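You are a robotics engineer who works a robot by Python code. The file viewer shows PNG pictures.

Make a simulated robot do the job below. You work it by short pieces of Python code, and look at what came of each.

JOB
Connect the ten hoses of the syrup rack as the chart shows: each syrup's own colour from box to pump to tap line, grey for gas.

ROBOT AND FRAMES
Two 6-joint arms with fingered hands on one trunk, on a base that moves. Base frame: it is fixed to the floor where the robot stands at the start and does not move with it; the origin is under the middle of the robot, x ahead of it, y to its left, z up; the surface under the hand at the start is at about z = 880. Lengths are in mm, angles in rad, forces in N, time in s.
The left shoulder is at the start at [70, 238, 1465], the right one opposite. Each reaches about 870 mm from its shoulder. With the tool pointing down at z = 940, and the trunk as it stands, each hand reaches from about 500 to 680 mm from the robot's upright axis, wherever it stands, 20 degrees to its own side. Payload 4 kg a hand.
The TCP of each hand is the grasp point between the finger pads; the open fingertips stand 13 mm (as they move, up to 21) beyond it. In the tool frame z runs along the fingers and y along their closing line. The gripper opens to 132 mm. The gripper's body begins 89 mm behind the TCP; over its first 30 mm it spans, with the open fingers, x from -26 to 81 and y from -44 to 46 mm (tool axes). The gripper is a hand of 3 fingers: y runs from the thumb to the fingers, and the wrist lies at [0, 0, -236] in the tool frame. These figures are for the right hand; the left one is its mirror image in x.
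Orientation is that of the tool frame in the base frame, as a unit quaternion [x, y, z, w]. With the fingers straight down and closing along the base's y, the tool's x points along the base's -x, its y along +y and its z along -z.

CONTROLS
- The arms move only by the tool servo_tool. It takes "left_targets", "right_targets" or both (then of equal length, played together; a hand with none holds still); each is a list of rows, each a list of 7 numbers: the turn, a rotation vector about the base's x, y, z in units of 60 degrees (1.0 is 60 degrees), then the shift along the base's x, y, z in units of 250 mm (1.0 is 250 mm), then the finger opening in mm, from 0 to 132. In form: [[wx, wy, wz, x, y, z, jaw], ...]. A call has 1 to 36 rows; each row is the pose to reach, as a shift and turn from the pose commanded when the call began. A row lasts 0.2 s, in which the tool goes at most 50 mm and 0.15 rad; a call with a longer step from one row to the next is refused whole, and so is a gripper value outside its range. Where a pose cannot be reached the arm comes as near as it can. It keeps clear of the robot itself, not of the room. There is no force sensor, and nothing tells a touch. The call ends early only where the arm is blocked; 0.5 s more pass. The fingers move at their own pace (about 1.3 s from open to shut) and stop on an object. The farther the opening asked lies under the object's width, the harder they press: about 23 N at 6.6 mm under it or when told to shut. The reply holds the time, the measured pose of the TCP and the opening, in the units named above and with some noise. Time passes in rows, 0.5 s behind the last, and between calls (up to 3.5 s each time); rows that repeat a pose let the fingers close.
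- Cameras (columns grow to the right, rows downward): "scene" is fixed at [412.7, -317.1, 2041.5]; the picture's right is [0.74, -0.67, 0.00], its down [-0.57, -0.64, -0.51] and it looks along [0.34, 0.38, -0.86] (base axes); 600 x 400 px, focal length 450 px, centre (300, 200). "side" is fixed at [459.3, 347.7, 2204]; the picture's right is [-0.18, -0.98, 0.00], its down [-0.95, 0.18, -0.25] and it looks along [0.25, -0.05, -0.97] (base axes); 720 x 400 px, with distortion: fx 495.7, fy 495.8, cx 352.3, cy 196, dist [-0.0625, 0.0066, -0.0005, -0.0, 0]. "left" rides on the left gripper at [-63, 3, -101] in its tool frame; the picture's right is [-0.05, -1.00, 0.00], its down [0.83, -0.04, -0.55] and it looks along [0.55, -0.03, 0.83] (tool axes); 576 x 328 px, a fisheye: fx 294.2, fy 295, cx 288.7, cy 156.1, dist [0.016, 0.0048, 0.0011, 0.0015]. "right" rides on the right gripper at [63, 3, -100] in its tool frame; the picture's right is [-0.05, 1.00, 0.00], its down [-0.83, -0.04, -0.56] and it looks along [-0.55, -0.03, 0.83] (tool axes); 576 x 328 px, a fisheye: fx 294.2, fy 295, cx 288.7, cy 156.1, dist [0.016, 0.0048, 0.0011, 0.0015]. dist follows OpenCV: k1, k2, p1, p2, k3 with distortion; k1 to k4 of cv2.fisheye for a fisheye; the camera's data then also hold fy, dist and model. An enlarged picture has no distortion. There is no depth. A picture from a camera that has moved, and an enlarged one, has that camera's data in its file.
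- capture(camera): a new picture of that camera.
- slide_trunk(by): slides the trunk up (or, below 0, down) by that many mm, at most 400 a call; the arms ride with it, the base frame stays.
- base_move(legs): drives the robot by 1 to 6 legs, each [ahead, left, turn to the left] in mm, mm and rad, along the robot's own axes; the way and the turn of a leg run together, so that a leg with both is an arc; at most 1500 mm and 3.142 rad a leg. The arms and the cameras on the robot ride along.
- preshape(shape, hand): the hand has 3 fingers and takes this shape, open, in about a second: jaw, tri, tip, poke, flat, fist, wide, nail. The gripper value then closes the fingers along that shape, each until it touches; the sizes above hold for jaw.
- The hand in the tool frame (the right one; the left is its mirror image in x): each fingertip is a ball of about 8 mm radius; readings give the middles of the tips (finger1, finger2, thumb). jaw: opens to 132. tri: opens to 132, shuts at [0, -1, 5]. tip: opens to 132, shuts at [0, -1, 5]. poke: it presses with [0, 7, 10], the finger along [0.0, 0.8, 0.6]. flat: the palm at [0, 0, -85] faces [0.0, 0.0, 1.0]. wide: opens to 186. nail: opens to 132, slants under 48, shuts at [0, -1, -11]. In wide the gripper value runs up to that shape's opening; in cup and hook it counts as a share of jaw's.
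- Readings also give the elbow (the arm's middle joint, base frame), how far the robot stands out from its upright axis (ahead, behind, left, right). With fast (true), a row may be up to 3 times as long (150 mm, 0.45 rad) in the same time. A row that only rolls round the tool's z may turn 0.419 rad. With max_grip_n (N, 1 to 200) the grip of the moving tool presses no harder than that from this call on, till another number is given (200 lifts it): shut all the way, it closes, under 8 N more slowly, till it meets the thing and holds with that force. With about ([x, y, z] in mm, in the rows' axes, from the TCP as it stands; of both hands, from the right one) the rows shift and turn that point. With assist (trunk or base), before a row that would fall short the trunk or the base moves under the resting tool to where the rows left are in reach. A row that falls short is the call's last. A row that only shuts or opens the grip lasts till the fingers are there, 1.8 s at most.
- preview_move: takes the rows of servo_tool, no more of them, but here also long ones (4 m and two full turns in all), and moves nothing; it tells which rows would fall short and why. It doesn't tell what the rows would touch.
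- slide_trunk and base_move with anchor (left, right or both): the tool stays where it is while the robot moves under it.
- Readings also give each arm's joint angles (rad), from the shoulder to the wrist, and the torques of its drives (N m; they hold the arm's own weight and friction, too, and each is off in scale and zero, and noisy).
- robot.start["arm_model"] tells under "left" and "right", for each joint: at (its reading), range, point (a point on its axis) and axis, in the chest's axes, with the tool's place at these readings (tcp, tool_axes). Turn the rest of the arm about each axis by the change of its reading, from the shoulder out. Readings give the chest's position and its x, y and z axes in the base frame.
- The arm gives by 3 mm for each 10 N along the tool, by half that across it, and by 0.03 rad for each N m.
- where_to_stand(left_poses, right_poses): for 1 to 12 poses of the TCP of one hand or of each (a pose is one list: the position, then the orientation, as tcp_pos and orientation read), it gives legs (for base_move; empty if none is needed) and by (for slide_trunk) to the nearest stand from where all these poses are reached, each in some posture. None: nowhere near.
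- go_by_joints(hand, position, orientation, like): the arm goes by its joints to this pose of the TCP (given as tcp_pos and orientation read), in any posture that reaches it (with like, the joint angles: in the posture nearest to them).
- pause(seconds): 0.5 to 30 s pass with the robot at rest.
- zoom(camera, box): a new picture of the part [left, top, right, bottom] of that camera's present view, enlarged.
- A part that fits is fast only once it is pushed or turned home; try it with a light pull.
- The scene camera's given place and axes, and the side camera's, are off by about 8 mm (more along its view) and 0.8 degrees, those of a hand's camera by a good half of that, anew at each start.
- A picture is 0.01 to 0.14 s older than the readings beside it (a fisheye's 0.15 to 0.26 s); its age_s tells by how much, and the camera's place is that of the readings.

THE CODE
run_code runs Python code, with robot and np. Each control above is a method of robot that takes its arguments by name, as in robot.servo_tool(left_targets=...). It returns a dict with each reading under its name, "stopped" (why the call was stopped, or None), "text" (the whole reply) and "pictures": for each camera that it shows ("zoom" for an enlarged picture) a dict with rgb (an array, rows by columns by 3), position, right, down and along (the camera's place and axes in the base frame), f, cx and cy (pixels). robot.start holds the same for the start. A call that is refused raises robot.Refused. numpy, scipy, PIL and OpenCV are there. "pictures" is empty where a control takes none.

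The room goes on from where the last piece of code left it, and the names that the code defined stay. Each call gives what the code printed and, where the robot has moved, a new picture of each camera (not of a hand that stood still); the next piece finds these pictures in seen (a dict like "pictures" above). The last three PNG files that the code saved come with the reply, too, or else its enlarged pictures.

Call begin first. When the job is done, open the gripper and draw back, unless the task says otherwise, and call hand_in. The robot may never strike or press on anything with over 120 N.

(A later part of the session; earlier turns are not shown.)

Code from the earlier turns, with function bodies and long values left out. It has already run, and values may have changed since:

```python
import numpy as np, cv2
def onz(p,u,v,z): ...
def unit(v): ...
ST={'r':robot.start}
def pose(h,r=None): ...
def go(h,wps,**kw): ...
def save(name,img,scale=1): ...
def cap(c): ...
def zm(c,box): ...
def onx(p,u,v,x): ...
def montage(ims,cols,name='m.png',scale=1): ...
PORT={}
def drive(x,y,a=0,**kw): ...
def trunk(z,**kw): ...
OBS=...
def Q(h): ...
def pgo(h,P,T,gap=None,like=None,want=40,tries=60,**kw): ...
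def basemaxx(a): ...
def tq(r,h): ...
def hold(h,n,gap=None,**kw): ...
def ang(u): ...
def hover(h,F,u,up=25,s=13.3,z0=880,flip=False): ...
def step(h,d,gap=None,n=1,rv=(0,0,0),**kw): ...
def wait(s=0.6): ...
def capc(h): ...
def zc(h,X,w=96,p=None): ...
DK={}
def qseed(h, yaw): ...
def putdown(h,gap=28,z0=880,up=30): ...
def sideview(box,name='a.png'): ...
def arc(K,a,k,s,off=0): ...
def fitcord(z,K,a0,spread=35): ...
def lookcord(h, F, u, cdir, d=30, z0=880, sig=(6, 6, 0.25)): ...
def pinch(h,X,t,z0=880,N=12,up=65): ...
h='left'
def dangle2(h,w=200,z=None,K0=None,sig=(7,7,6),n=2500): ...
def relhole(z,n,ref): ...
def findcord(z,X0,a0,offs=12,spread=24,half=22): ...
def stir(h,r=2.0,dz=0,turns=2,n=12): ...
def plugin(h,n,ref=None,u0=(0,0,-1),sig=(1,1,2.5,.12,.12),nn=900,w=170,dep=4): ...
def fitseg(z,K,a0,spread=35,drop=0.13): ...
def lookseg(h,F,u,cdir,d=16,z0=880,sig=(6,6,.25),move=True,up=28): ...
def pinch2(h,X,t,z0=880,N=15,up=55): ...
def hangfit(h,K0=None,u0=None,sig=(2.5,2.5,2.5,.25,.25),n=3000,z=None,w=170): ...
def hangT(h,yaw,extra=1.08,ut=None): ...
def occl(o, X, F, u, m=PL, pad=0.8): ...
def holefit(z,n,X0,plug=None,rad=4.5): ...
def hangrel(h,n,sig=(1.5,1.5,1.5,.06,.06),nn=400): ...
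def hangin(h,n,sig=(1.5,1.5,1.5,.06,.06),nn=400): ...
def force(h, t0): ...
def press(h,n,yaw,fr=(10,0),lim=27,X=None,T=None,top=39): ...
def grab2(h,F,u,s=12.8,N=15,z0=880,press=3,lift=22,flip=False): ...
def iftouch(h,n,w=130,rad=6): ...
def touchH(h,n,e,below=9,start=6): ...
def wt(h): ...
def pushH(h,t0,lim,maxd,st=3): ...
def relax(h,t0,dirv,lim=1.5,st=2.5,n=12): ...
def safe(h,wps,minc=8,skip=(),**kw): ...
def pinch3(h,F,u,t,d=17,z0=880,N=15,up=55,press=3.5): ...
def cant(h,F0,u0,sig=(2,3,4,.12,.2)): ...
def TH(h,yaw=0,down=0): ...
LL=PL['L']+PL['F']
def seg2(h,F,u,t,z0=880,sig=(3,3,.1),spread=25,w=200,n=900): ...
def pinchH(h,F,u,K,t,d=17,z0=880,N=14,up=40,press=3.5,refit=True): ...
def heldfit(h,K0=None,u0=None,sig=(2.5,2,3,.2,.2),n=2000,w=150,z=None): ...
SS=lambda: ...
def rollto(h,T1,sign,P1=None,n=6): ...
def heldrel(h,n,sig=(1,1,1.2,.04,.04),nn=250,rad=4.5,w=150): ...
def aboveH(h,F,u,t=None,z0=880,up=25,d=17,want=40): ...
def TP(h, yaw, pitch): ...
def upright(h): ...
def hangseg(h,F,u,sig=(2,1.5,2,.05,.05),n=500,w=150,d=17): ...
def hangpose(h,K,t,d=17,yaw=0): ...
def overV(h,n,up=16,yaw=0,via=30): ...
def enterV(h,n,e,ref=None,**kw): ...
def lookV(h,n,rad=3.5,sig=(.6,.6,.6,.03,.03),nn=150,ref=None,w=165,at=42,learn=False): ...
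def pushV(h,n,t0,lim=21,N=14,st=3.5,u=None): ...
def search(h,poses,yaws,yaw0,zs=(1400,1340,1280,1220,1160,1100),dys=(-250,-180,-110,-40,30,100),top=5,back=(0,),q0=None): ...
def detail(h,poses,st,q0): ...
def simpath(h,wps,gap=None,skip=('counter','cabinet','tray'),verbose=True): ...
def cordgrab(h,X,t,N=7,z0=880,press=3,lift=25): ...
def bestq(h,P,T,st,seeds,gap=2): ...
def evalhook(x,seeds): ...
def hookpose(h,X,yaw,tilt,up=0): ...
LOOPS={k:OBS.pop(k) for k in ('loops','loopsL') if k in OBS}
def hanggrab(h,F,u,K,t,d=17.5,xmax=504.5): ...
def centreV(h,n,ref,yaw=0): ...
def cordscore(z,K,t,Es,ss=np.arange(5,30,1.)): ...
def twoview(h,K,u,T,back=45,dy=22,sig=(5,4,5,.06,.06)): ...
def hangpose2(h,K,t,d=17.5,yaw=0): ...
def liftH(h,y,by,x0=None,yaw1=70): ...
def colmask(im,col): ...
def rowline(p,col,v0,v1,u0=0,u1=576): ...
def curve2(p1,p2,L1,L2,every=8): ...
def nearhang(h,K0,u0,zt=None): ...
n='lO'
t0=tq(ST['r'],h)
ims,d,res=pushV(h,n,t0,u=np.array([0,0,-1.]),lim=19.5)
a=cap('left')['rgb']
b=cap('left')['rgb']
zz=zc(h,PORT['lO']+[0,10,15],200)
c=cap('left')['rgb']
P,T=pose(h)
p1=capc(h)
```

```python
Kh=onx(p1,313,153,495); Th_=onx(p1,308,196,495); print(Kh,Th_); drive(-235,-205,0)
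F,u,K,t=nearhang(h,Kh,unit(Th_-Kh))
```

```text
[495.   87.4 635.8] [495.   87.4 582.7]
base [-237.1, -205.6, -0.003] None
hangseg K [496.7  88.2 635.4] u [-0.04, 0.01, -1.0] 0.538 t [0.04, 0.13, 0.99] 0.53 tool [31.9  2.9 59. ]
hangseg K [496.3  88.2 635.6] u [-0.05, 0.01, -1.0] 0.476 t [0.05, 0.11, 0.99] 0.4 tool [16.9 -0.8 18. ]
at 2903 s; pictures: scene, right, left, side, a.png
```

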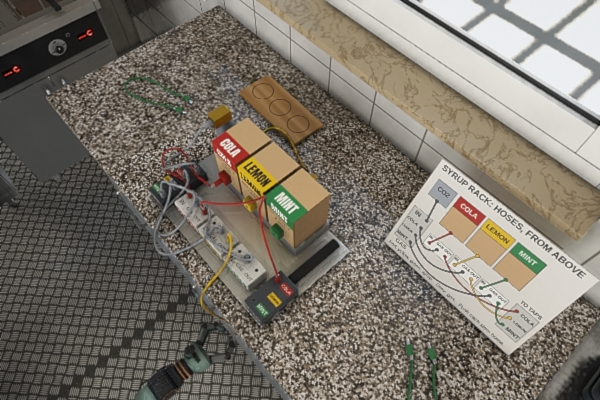

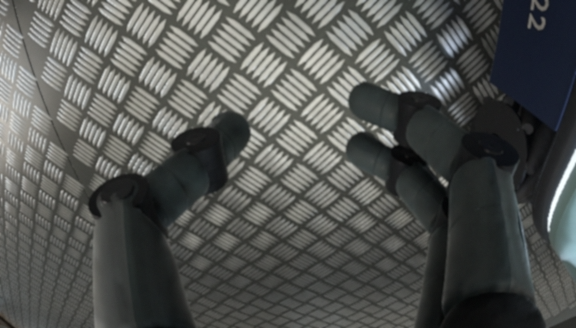

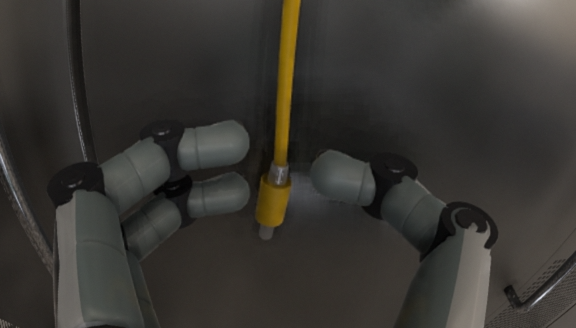

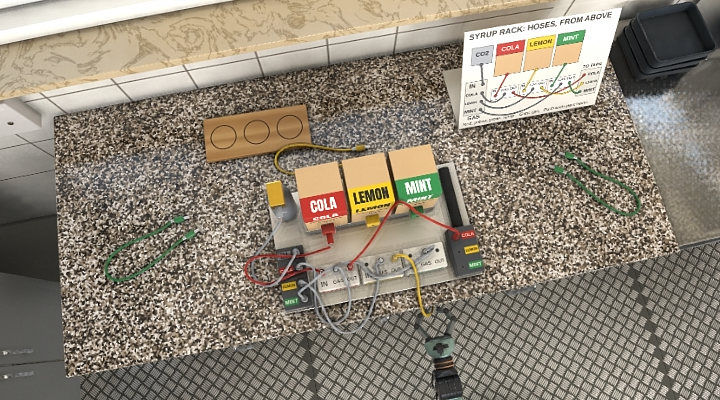

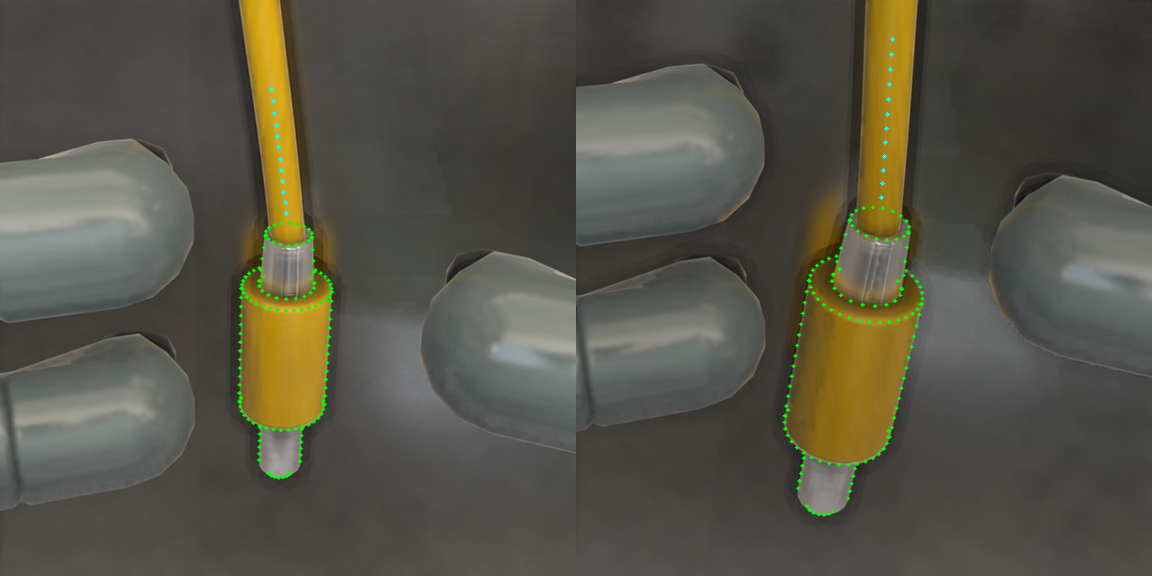

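```python
im0=hanggrab(h,F,u,K,t,d=15.5,xmax=504)
tip,uu,s,im,z=heldfit(h,[16,-5,-11],[1,0,0]); P,T=pose(h); z2=zc(h,P+T@np.array([0,0,-12]),130); ims=[im,z2['rgb']]; montage(ims,2,'a.png')
if s>.25 and abs(DK[h][2]+11)<4:
    go(h,[([405,85,700],TH(h))],step=12); drive(-235,-250,0); trunk(1160); go(h,[([395,45,1000],TH(h)),([390,45,1060],TH(h))],step=15); wait(.5); z=sideview([320,210,540,380],'b.png'); print(pose(h)[0])
```

```text
hangseg K [496.1  88.3 634.9] u [-0.06, 0.01, -1.0] 0.455 t [0.06, 0.13, 0.99] 0.37 tool [16.3 -0.2  3.4]
force [-3.6  0.2  0. ] [507.1  89.5 654.1]
[[-12.8, 4.1, -10.5], [12.0, 4.3, -10.2], [-0.8, -10.7, -11.0]]
hang K [16.7 -5.7 -9.2] u tool [0.988, 0.138, -0.067] tip [422.2  84.2 598.9] lean [-3.7  0.4] 0.377
base [-232.0, -251.6, -0.002] None
[ 390.2   45.7 1059.6]
at 2923 s; pictures: scene, right, left, side, a.png, b.png
```

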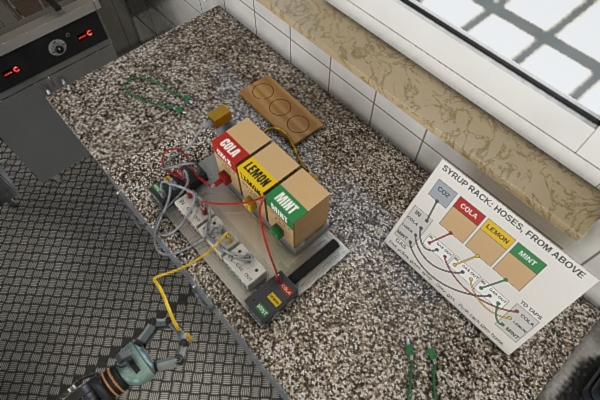

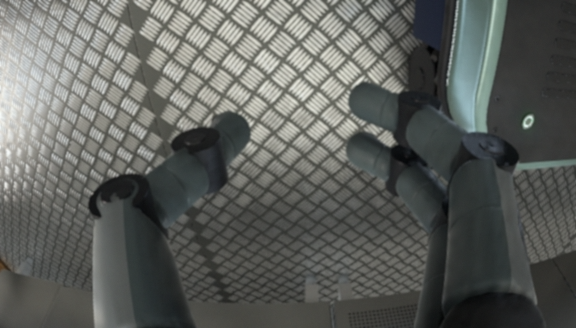

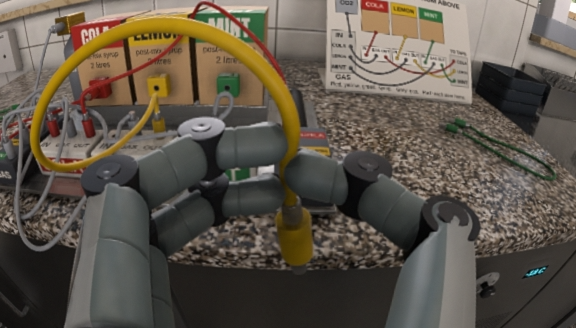

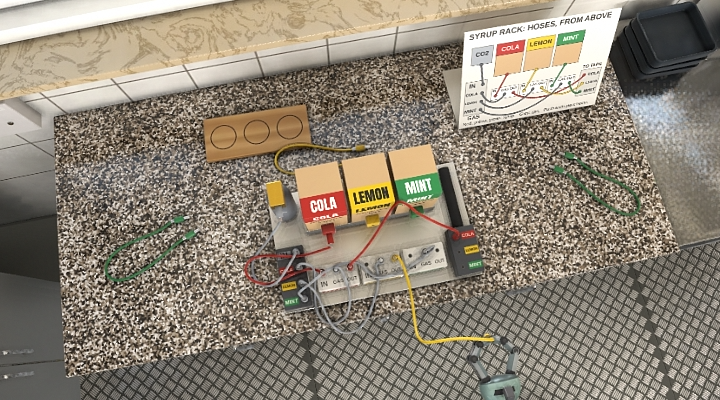

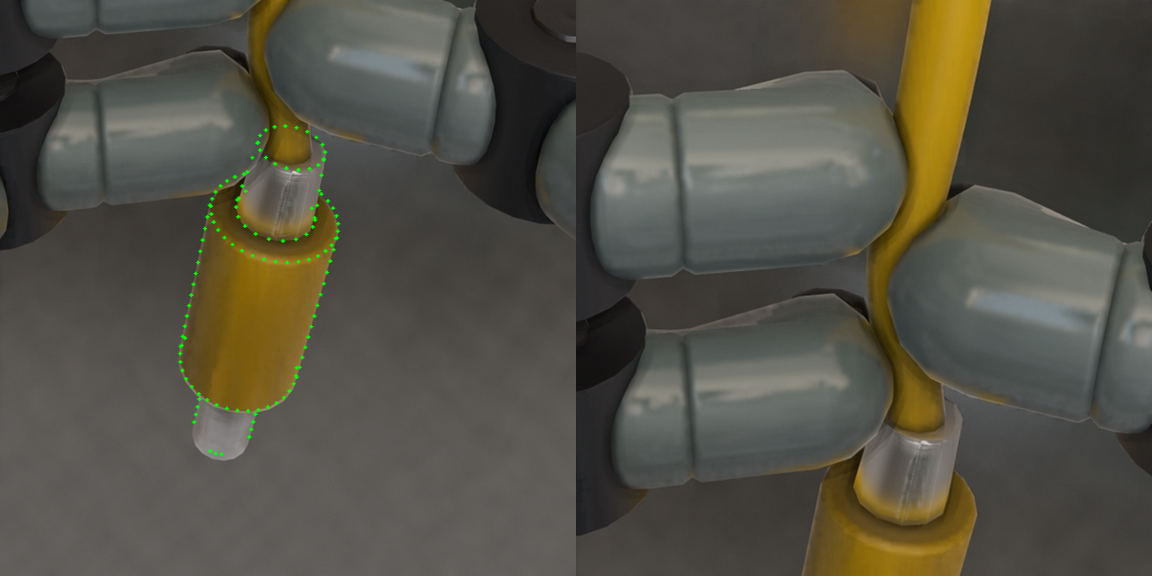

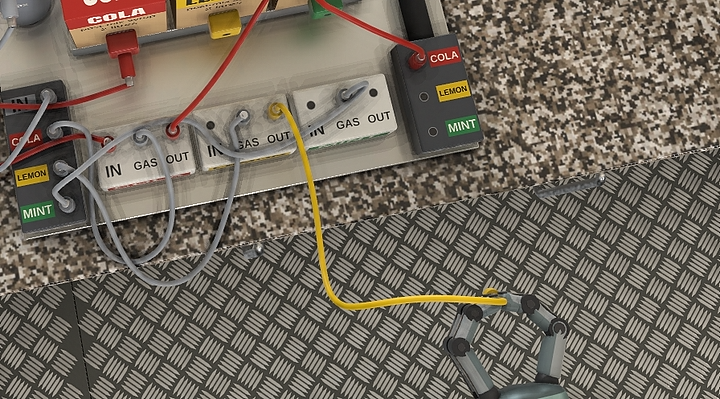

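```python
drive(-45,-268,0); hold(h,4,gap=0,max_grip_n=23); wait(3); n='tL'; tip,uu,s,im,z=heldfit(h,sig=(2,2,2,.2,.2)); e,u=centreV(h,n,'tM')
```

```text
base [-45.5, -266.3, 0.0] None
hang K [17.1 -6.4 -9.1] u tool [0.971, -0.231, 0.064] tip [569.5  13.6 990.9] lean [  3.8 -13.1] 0.386
hang K [16.8 -6.4 -9.4] u tool [0.971, -0.23, 0.066] tip [569.3  13.6 991.2] lean [  3.9 -13.1] 0.412
hang K [16.7 -6.5 -9.3] u tool [0.966, -0.248, 0.072] tip [601.2  31.3 950.2] lean [ 0.2 -1.1] 0.446
   hole-tip [ -0.7   4.3 -21.5] if touching [-12.    2.2   0. ] ring 0.49 seen 1.0 dX [0.  3.5 0. ]
hang K [16.8 -6.6 -9.3] u tool [0.966, -0.248, 0.075] tip [601.   33.8 940.7] lean [ 0.2 -1. ] 0.441
   offset [39.8, 0.16, 0.32] 0.4
   hole-tip [ -1.   -0.6 -12. ] if touching [-7.6 -1.5  0. ] ring 0.46 seen 1.0 dX [-0.5  1.1  0. ]
hang K [16.7 -6.6 -9.3] u tool [0.966, -0.247, 0.072] tip [598.8  34.7 932.9] lean [ 0.2 -1. ] 0.452
   hole-tip [ 0.6 -0.4 -4.2] if touching [-2.  -0.7  0. ] ring 0.4 seen -1 dX [-1.2  2.2  0. ]
at 2942 s; pictures: scene, right, left, side, a.png
```

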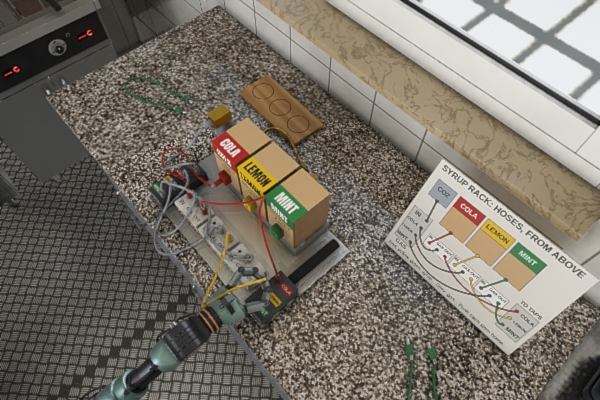

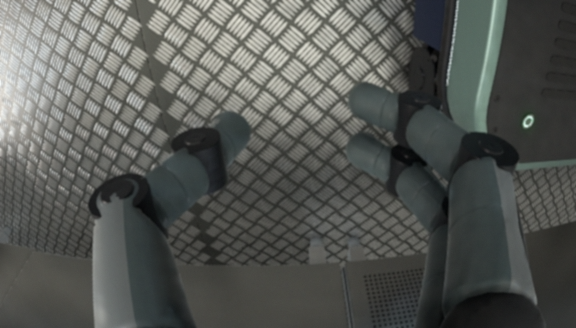

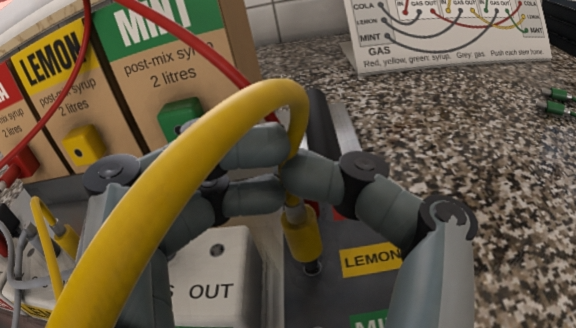

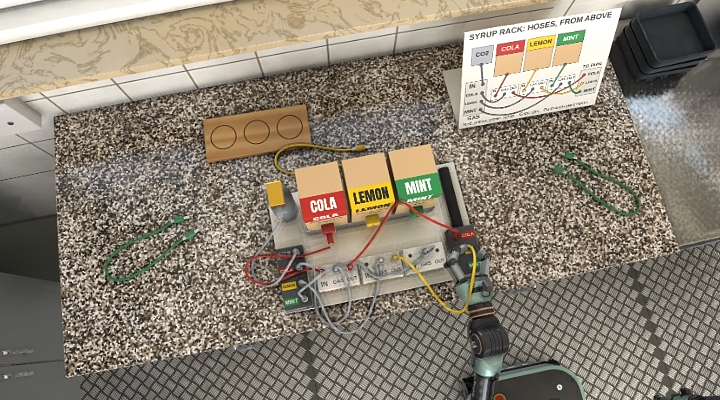

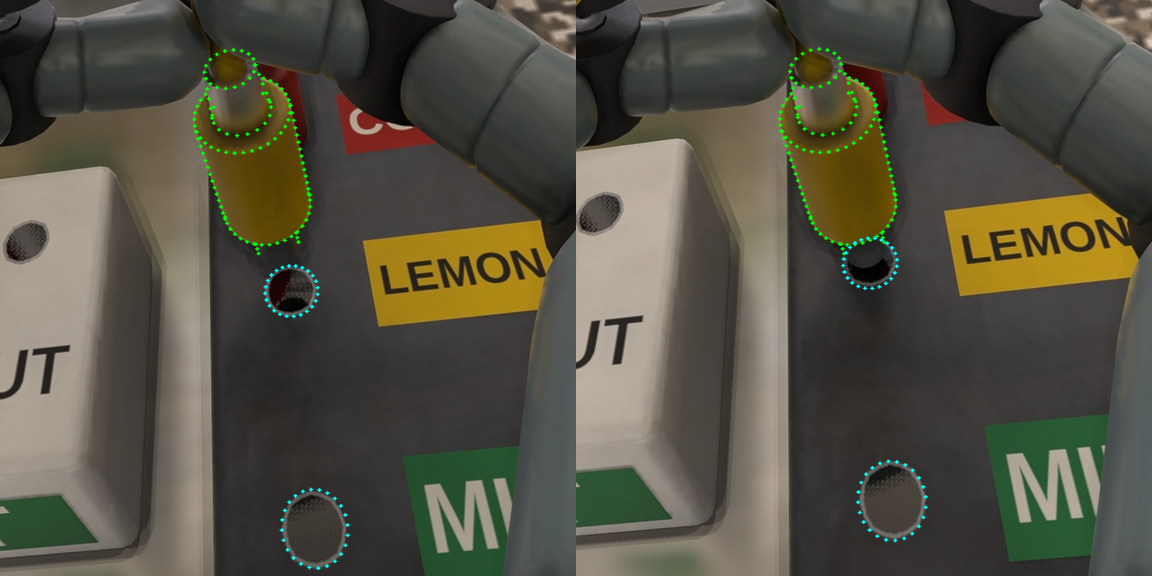

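```python
t0=tq(ST['r'],h); step(h,[e[0]*.7,e[1],-3.5],n=3)
ims,d,res=pushV(h,n,t0,u=u,lim=18); montage(ims[-6:],3,'a.png',.8)
```

```text
depth 2.5 force [2.4 0.1 0.3] lean [-0.5 -1.2] K [16.5 -6.5 -9.6] 0.47
   depth 5.4 force [0.7 0.3 3.3] lean [-0.2 -0.2] K [16.  -6.2 -9.4] 0.464
   depth 8.7 force [2.2 1.1 3.2] lean [ 0.7 -0.3] K [16.  -6.2 -9.6] 0.484
   depth 9.9 force [1.3 0.4 4.7] lean [0.6 0.3] K [15.5 -6.  -9.2] 0.459
   depth 11.3 force [3.4 0.4 7.8] lean [0.5 0.5] K [15.  -5.9 -9.2] 0.461
   depth 12.1 force [ 0.9  0.9 11.3] lean [-0.5  1. ] K [14.3 -5.8 -9. ] 0.427
   depth 12.6 force [ 3.2  1.1 13.4] lean [0.6 1.8] K [13.9 -5.7 -8.5] 0.433
   depth 16.3 force [ 0.7  1.  11.8] lean [0.3 1. ] K [13.9 -5.8 -9. ] 0.395
   depth 17.1 force [ 2.   1.6 16.7] lean [0.4 1. ] K [13.1 -5.5 -8.3] 0.364
   depth 16.1 force [ 2.5  2.5 20.6] lean [1.2 0.6] K [12.6 -5.2 -8.2] 0.338
full force
at 2957 s; pictures: scene, left, side, a.png
```

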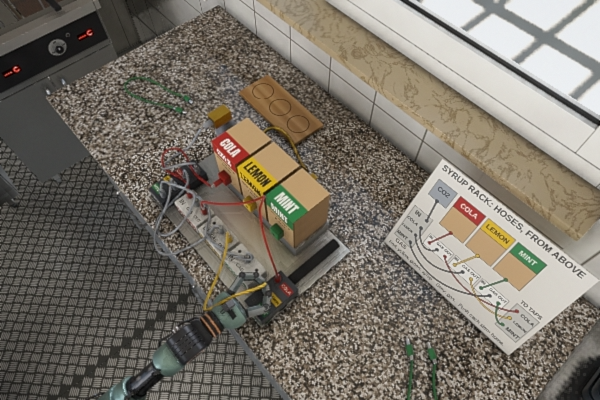

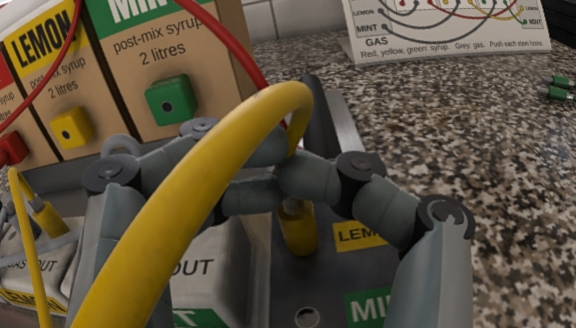

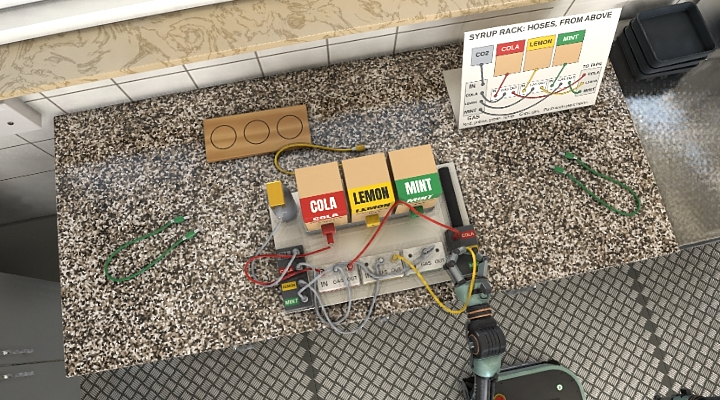

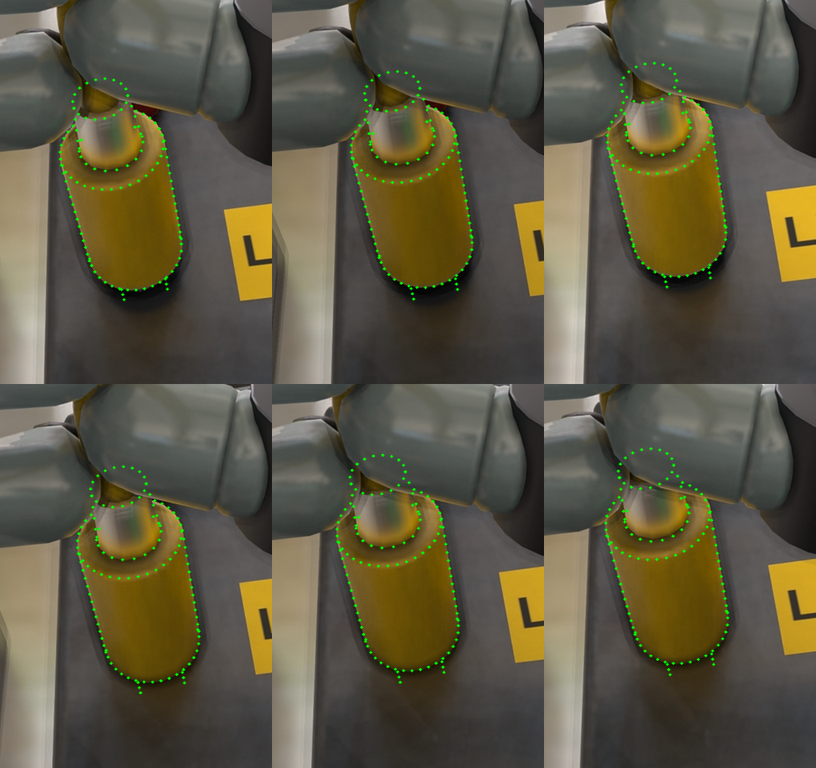

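```python
import inspect,time
print(pose('left'))
```

```text
(array([607.8,  36.1, 977.6]), array([[-0. ,  0. ,  1. ],
       [ 0.2,  1. ,  0. ],
       [-1. ,  0.2, -0. ]]))
at 2957 s; pictures: none, as the robot has not moved
```

```python
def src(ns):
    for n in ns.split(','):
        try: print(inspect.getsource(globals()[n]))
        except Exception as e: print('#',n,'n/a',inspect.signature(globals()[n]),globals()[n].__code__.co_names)
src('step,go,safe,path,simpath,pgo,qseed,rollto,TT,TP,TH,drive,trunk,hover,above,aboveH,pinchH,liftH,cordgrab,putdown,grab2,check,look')
print(OBS); print(LOOPS)
```

```text
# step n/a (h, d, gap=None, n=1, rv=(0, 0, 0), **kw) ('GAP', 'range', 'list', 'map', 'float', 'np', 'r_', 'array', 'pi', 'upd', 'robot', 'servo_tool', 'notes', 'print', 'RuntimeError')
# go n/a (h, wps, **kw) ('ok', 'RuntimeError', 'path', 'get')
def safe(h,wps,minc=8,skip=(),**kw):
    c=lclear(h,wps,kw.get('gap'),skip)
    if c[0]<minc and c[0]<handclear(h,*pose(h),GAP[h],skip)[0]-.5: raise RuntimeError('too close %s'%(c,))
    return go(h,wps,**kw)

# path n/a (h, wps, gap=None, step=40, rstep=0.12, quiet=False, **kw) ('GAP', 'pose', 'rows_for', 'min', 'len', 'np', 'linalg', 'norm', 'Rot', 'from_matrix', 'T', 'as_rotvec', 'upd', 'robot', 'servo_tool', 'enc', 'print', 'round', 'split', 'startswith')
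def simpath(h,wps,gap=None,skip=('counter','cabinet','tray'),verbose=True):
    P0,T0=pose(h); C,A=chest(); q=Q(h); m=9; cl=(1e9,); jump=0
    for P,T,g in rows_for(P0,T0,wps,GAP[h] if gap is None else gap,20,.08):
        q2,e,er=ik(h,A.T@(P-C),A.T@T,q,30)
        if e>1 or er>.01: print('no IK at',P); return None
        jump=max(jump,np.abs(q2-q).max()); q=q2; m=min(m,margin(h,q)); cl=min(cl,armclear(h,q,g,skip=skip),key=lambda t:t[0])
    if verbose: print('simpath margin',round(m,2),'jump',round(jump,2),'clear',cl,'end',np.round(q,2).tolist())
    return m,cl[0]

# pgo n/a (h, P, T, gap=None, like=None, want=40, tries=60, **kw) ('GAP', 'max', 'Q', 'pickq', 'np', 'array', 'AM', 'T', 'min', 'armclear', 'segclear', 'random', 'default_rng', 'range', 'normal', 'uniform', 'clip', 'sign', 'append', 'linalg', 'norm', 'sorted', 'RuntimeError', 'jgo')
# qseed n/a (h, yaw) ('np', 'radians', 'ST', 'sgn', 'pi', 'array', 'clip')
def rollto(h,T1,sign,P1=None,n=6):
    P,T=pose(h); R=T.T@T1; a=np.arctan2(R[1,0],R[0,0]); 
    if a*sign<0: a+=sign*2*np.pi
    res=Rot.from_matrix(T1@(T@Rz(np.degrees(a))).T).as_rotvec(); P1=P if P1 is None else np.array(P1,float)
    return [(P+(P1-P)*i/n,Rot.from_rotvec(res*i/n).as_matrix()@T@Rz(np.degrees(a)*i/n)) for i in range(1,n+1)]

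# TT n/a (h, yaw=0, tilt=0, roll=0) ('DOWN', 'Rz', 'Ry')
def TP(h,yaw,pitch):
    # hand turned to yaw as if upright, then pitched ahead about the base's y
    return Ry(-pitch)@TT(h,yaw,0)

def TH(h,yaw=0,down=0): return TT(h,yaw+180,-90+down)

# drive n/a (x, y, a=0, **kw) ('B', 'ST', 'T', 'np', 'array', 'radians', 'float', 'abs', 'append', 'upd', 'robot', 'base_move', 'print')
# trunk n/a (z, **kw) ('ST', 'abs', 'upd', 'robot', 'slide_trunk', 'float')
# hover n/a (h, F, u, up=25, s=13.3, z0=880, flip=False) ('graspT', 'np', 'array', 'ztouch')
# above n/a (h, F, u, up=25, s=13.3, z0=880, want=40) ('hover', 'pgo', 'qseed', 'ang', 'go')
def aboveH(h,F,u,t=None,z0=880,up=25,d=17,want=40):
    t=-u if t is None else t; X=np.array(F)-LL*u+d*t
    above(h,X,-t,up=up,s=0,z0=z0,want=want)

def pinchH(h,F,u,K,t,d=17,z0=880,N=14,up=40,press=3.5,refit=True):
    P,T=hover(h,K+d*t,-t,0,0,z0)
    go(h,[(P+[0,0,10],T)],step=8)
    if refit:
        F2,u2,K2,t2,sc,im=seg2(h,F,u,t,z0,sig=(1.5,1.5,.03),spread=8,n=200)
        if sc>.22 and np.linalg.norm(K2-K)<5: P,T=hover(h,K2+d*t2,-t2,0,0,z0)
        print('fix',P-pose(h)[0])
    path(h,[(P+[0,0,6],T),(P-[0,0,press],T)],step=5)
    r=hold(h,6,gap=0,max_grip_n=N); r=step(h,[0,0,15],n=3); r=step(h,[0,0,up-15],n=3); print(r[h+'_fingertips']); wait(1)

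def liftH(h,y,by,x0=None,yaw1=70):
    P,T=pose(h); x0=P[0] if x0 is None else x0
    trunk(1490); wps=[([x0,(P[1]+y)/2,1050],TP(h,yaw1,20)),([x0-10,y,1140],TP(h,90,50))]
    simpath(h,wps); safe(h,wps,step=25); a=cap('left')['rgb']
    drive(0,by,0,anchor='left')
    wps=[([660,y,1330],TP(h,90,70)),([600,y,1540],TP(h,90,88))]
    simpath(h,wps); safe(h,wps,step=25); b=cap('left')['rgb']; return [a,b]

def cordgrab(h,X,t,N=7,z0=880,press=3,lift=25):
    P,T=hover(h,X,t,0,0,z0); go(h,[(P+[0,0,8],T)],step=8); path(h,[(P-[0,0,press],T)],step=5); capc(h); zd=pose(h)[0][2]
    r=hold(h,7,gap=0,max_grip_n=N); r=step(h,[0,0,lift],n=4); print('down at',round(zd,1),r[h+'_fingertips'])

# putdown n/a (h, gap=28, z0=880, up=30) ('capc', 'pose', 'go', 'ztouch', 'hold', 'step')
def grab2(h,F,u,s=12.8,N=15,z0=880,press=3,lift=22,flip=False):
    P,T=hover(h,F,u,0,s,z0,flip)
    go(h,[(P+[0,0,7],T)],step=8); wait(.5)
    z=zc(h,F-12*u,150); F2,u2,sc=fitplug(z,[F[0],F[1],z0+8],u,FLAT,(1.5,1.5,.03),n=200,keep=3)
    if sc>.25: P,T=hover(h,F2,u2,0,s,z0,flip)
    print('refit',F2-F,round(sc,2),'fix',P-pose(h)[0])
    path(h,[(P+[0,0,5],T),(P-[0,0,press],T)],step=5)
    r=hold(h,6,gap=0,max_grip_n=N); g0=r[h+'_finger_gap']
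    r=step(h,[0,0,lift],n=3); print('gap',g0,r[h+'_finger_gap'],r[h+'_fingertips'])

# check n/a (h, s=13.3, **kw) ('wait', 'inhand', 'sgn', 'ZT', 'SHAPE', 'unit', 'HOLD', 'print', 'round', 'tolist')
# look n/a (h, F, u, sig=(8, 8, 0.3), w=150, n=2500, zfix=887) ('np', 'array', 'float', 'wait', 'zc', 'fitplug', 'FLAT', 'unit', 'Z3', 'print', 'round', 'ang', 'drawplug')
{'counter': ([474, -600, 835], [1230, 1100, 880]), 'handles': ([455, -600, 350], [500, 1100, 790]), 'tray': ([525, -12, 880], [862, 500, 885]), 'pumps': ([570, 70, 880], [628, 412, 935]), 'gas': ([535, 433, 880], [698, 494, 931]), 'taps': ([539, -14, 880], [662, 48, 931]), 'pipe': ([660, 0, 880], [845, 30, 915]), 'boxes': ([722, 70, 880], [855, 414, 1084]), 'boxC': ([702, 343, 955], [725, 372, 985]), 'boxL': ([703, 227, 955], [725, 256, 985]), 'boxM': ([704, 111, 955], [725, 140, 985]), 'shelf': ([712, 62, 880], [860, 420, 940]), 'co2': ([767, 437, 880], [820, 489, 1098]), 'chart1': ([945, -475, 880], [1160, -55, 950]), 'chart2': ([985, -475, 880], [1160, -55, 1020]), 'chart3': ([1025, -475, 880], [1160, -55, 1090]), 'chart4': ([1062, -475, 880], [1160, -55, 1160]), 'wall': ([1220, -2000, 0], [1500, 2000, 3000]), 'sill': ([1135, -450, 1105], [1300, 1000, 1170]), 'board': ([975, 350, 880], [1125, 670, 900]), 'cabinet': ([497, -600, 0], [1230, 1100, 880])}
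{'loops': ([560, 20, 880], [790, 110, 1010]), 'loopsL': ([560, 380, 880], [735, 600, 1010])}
at 2957 s; pictures: none, as the robot has not moved
```

```python
h='left'
relax(h,t0,[0,0,1])
hold(h,4,gap=26); wait(.5); a=cap('left')['rgb']
P,T=pose(h); print(P,T[:,2])
step(h,-T[:,2]*20,n=4); b=cap('left')['rgb']
step(h,-T[:,2]*20,n=4); c=cap('left')['rgb']
montage([a,b,c],2,'a.png')
print(pose(h)[0],force(h,t0))
```

```text
relaxed [-0.3 -1.2 -1.8]
[611.4  38.7 983.4] [ 1.   0.  -0.1]
[571.   38.4 987. ] [11.4 -0.3  0.9]
at 2965 s; pictures: scene, left, side, a.png
```

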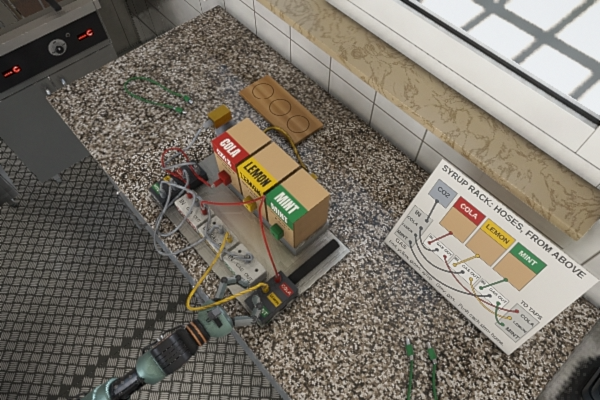

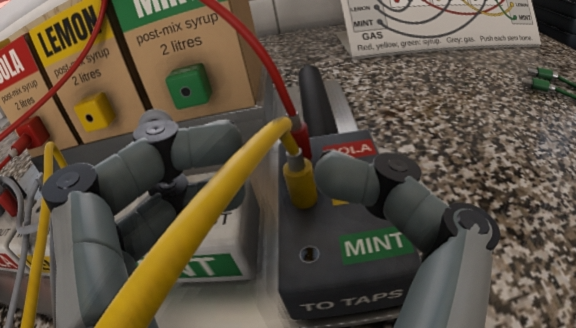

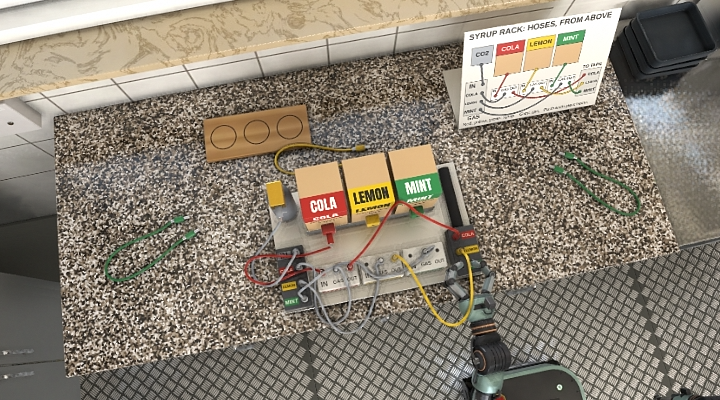

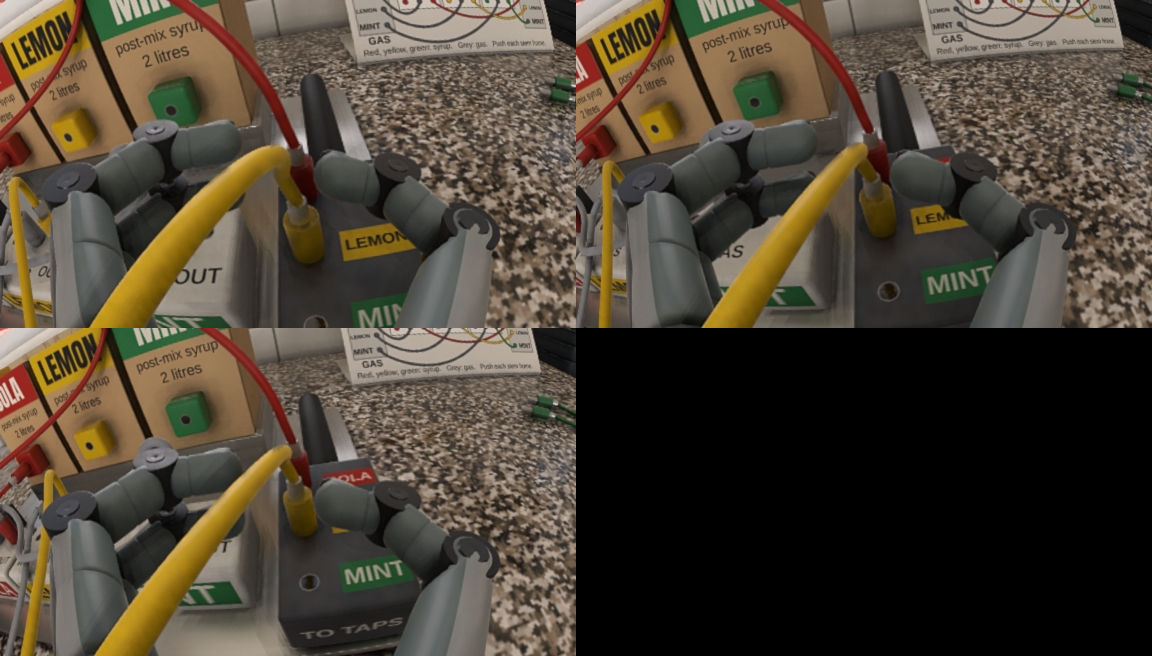

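```python
step(h,[-40,0,0],n=4,gap=40); a=cap('left')['rgb']
drive(-90,-266,0); b=cap('left')['rgb']
drive(-140,-266,0); c=cap('left')['rgb']
montage([a,b,c],2,'a.png'); print(pose(h)[0],force(h,t0))
```

```text
base [-85.2, -263.8, -0.001] None
base [-141.1, -267.3, -0.011] None
[435.3  35.2 986.4] [10.5 -1.4  1.5]
at 2970 s; pictures: scene, right, left, side, a.png
```

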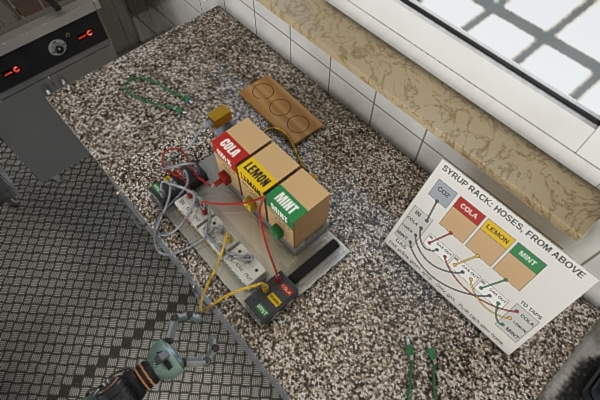

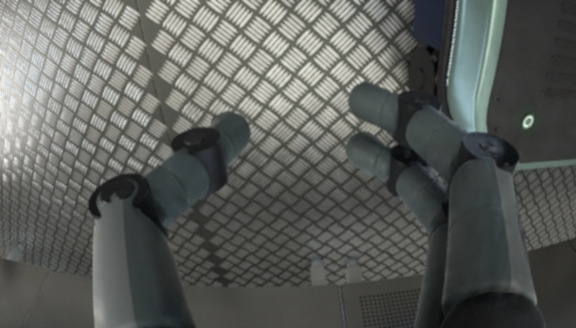

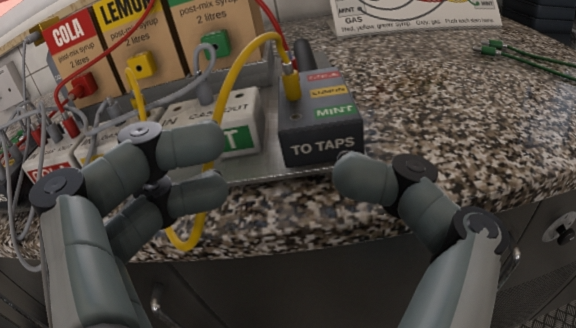

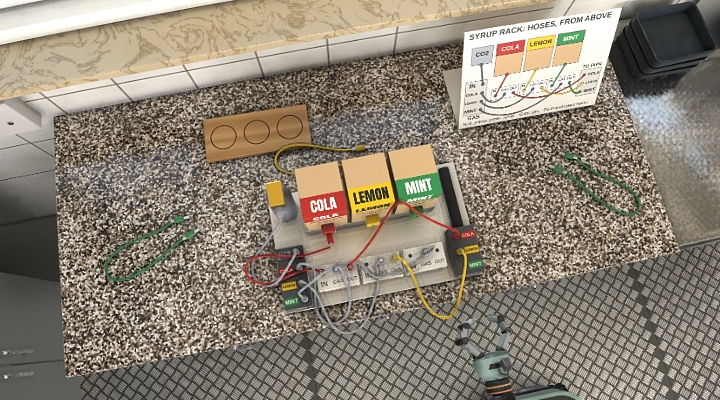

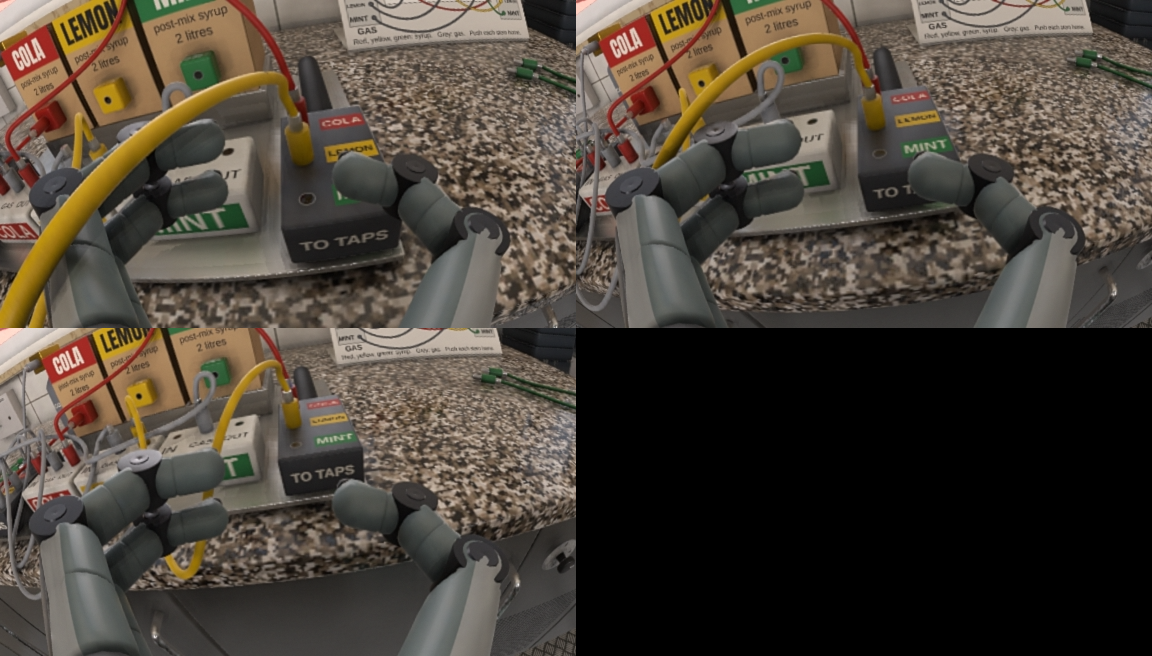

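```python
z1=sideview([230,170,500,350],'a.png'); z2=sideview([535,135,665,235],'b.png'); 
z3=zm('scene',[140,140,340,340]); save('c.png',z3['pictures']['zoom']['rgb'] if 'pictures' in z3 else z3['rgb'])
print(type(z1), z2['rgb'].shape if isinstance(z2,dict) else None)
```

```text
<class 'dict'> (399, 720, 3)
at 2970 s; pictures: a.png, b.png, c.png
```

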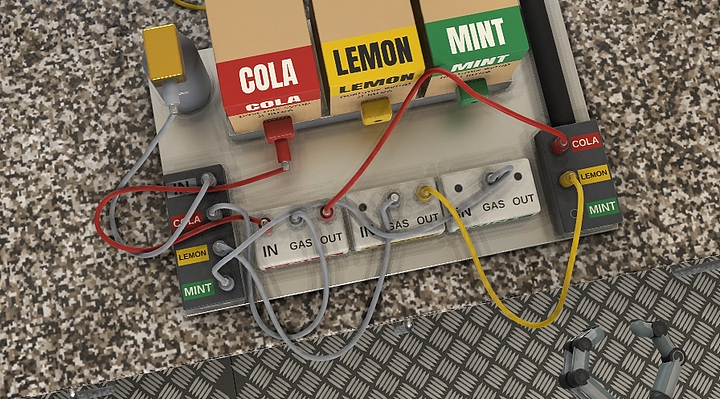

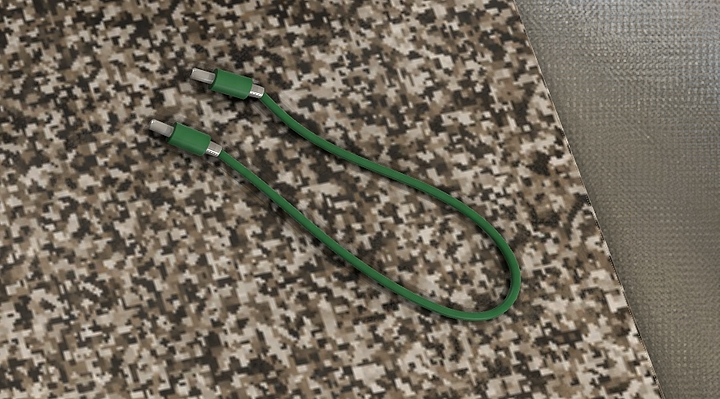

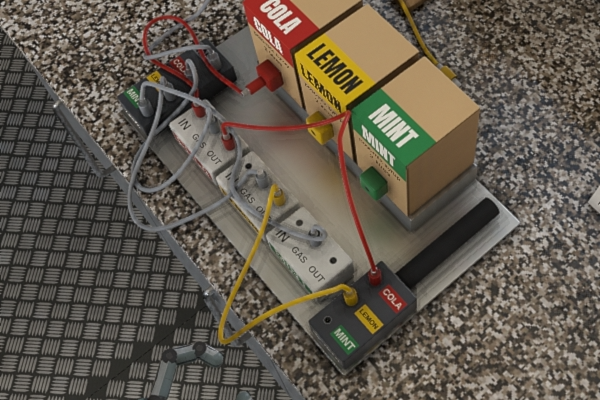

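```python
pts=[(152,124),(177,133),(221,151),(245,168),(192,73),(214,79),(263,92),(285,113),(515,280)]
W=[onz(z2,u,v,887) for u,v in pts]
for w in W: print(w)
F0=W[1]; u0=unit(W[0]-W[2]); print(ang(u0), basemaxx(0))
trunk(1390); print(pose(h)[0],Q(h))
sideview([600,150,720,330],'a.png')
print(ST['r']['text'][:1500])
```

```text
[ 797.  -292.7  887. ]
[ 787.1 -308.6  887. ]
[ 768. -336.  887.]
[ 752.4 -349.2  887. ]
[ 829.5 -333.   887. ]
[ 822.  -347.5  887. ]
[ 805.7 -379.8  887. ]
[ 787.2 -390.7  887. ]
[ 636.6 -513.5  887. ]
56.099381468263324 223.0
[ 434.9   35.5 1218.3] [-0.1  0.5  0.   2.3 -0.1 -0.7  1.9]
clock: 2972.9
left_tcp_pos: [434.9, 35.5, 1218.3]
left_orientation: [0.084, 0.727, 0.08, 0.677]
left_finger_gap: 39.3
left_shape: nail
left_fingertips: [[-12.3, 27.8, -10.3], [11.2, 28.5, -10.5], [0.5, -28.4, -12.2]]
left_joint angles: [-0.134, 0.522, 0.0, 2.29, -0.066, -0.668, 1.913]
left_joint torques: [6.05, 5.76, 0.38, 5.3, -0.25, 0.68, -0.02]
left_elbow: [-78.8, 129.6, 1110.9]
right_tcp_pos: [-82.0, -689.3, 652.3]
right_orientation: [0.003, 1.0, 0.0, -0.001]
right_finger_gap: 40.0
right_shape: jaw
right_fingertips: [[12.2, 28.2, 4.8], [-12.1, 27.7, 4.7], [-0.4, -28.8, 4.1]]
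right_joint angles: [-0.742, 0.452, 0.0, 1.356, 0.569, -0.646, -1.724]
right_joint torques: [-5.59, 5.35, -0.06, 3.51, 0.14, 0.05, 0.01]
right_elbow: [-245.7, -649.0, 1157.9]
trunk travel left (down, up): [-836.0, 104.0]
robot x, y, heading: [-141.1, -267.3, -0.011]
stands out: [577.0, 263.0, 470.0, 488.0]
chest position: [-140.9, -268.9, 1388.8]
chest axes: [[1.0, -0.0044, -0.0006], [0.0044, 1.0, 0.0001], [0.0006, -0.0001, 1.0]]
at 2973 s; pictures: scene, right, left, side, a.png
```

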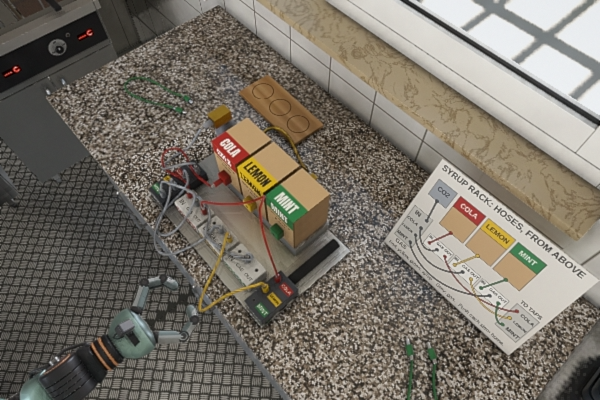

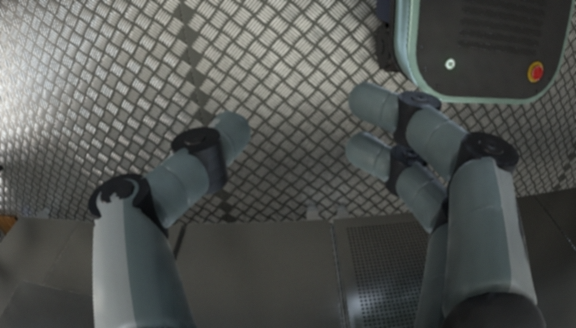

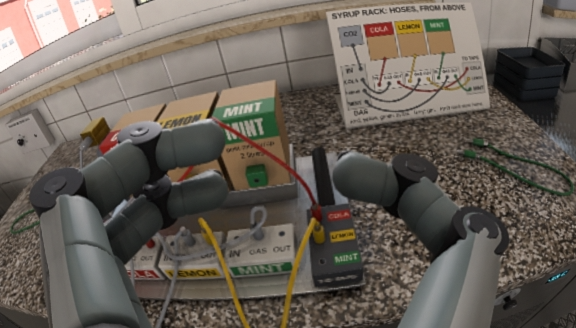

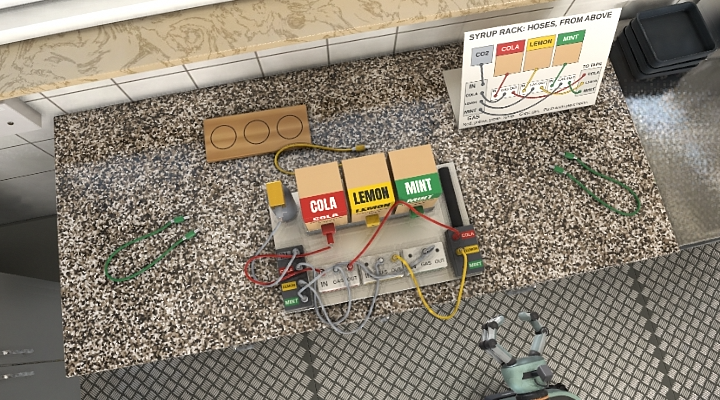

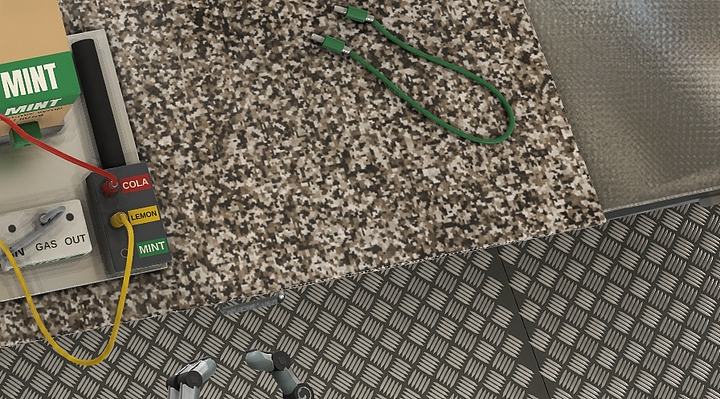

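```python
Xp=F0-(LL+16)*u0; print(Xp)
drive(-150,-420,0)
P,T=hover(h,Xp,u0,25,0); print(P,T)
pgo(h,np.array([390,-130,1060.]),T,gap=14,like=qseed(h,ang(u0)))
print(pose(h)[0],Q(h))
drive(-100,Xp[1]-290,0); drive(215,Xp[1]-290,0)
print(pose(h)[0])
```

```text
[ 758.  -351.8  887. ]
base [-153.1, -423.7, -0.014] None
[ 758.  -351.8  902. ] [[ 0.6  0.8  0. ]
 [ 0.8 -0.6  0. ]
 [ 0.   0.  -1. ]]
Traceback (most recent call last):
  File "code367", line 4, in <module>
    pgo(h,np.array([390,-130,1060.]),T,gap=14,like=qseed(h,ang(u0)))
    ~~~^^^^^^^^^^^^^^^^^^^^^^^^^^^^^^^^^^^^^^^^^^^^^^^^^^^^^^^^^^^^^
RuntimeError: no IK
at 2975 s; pictures: scene, right, left, side
```

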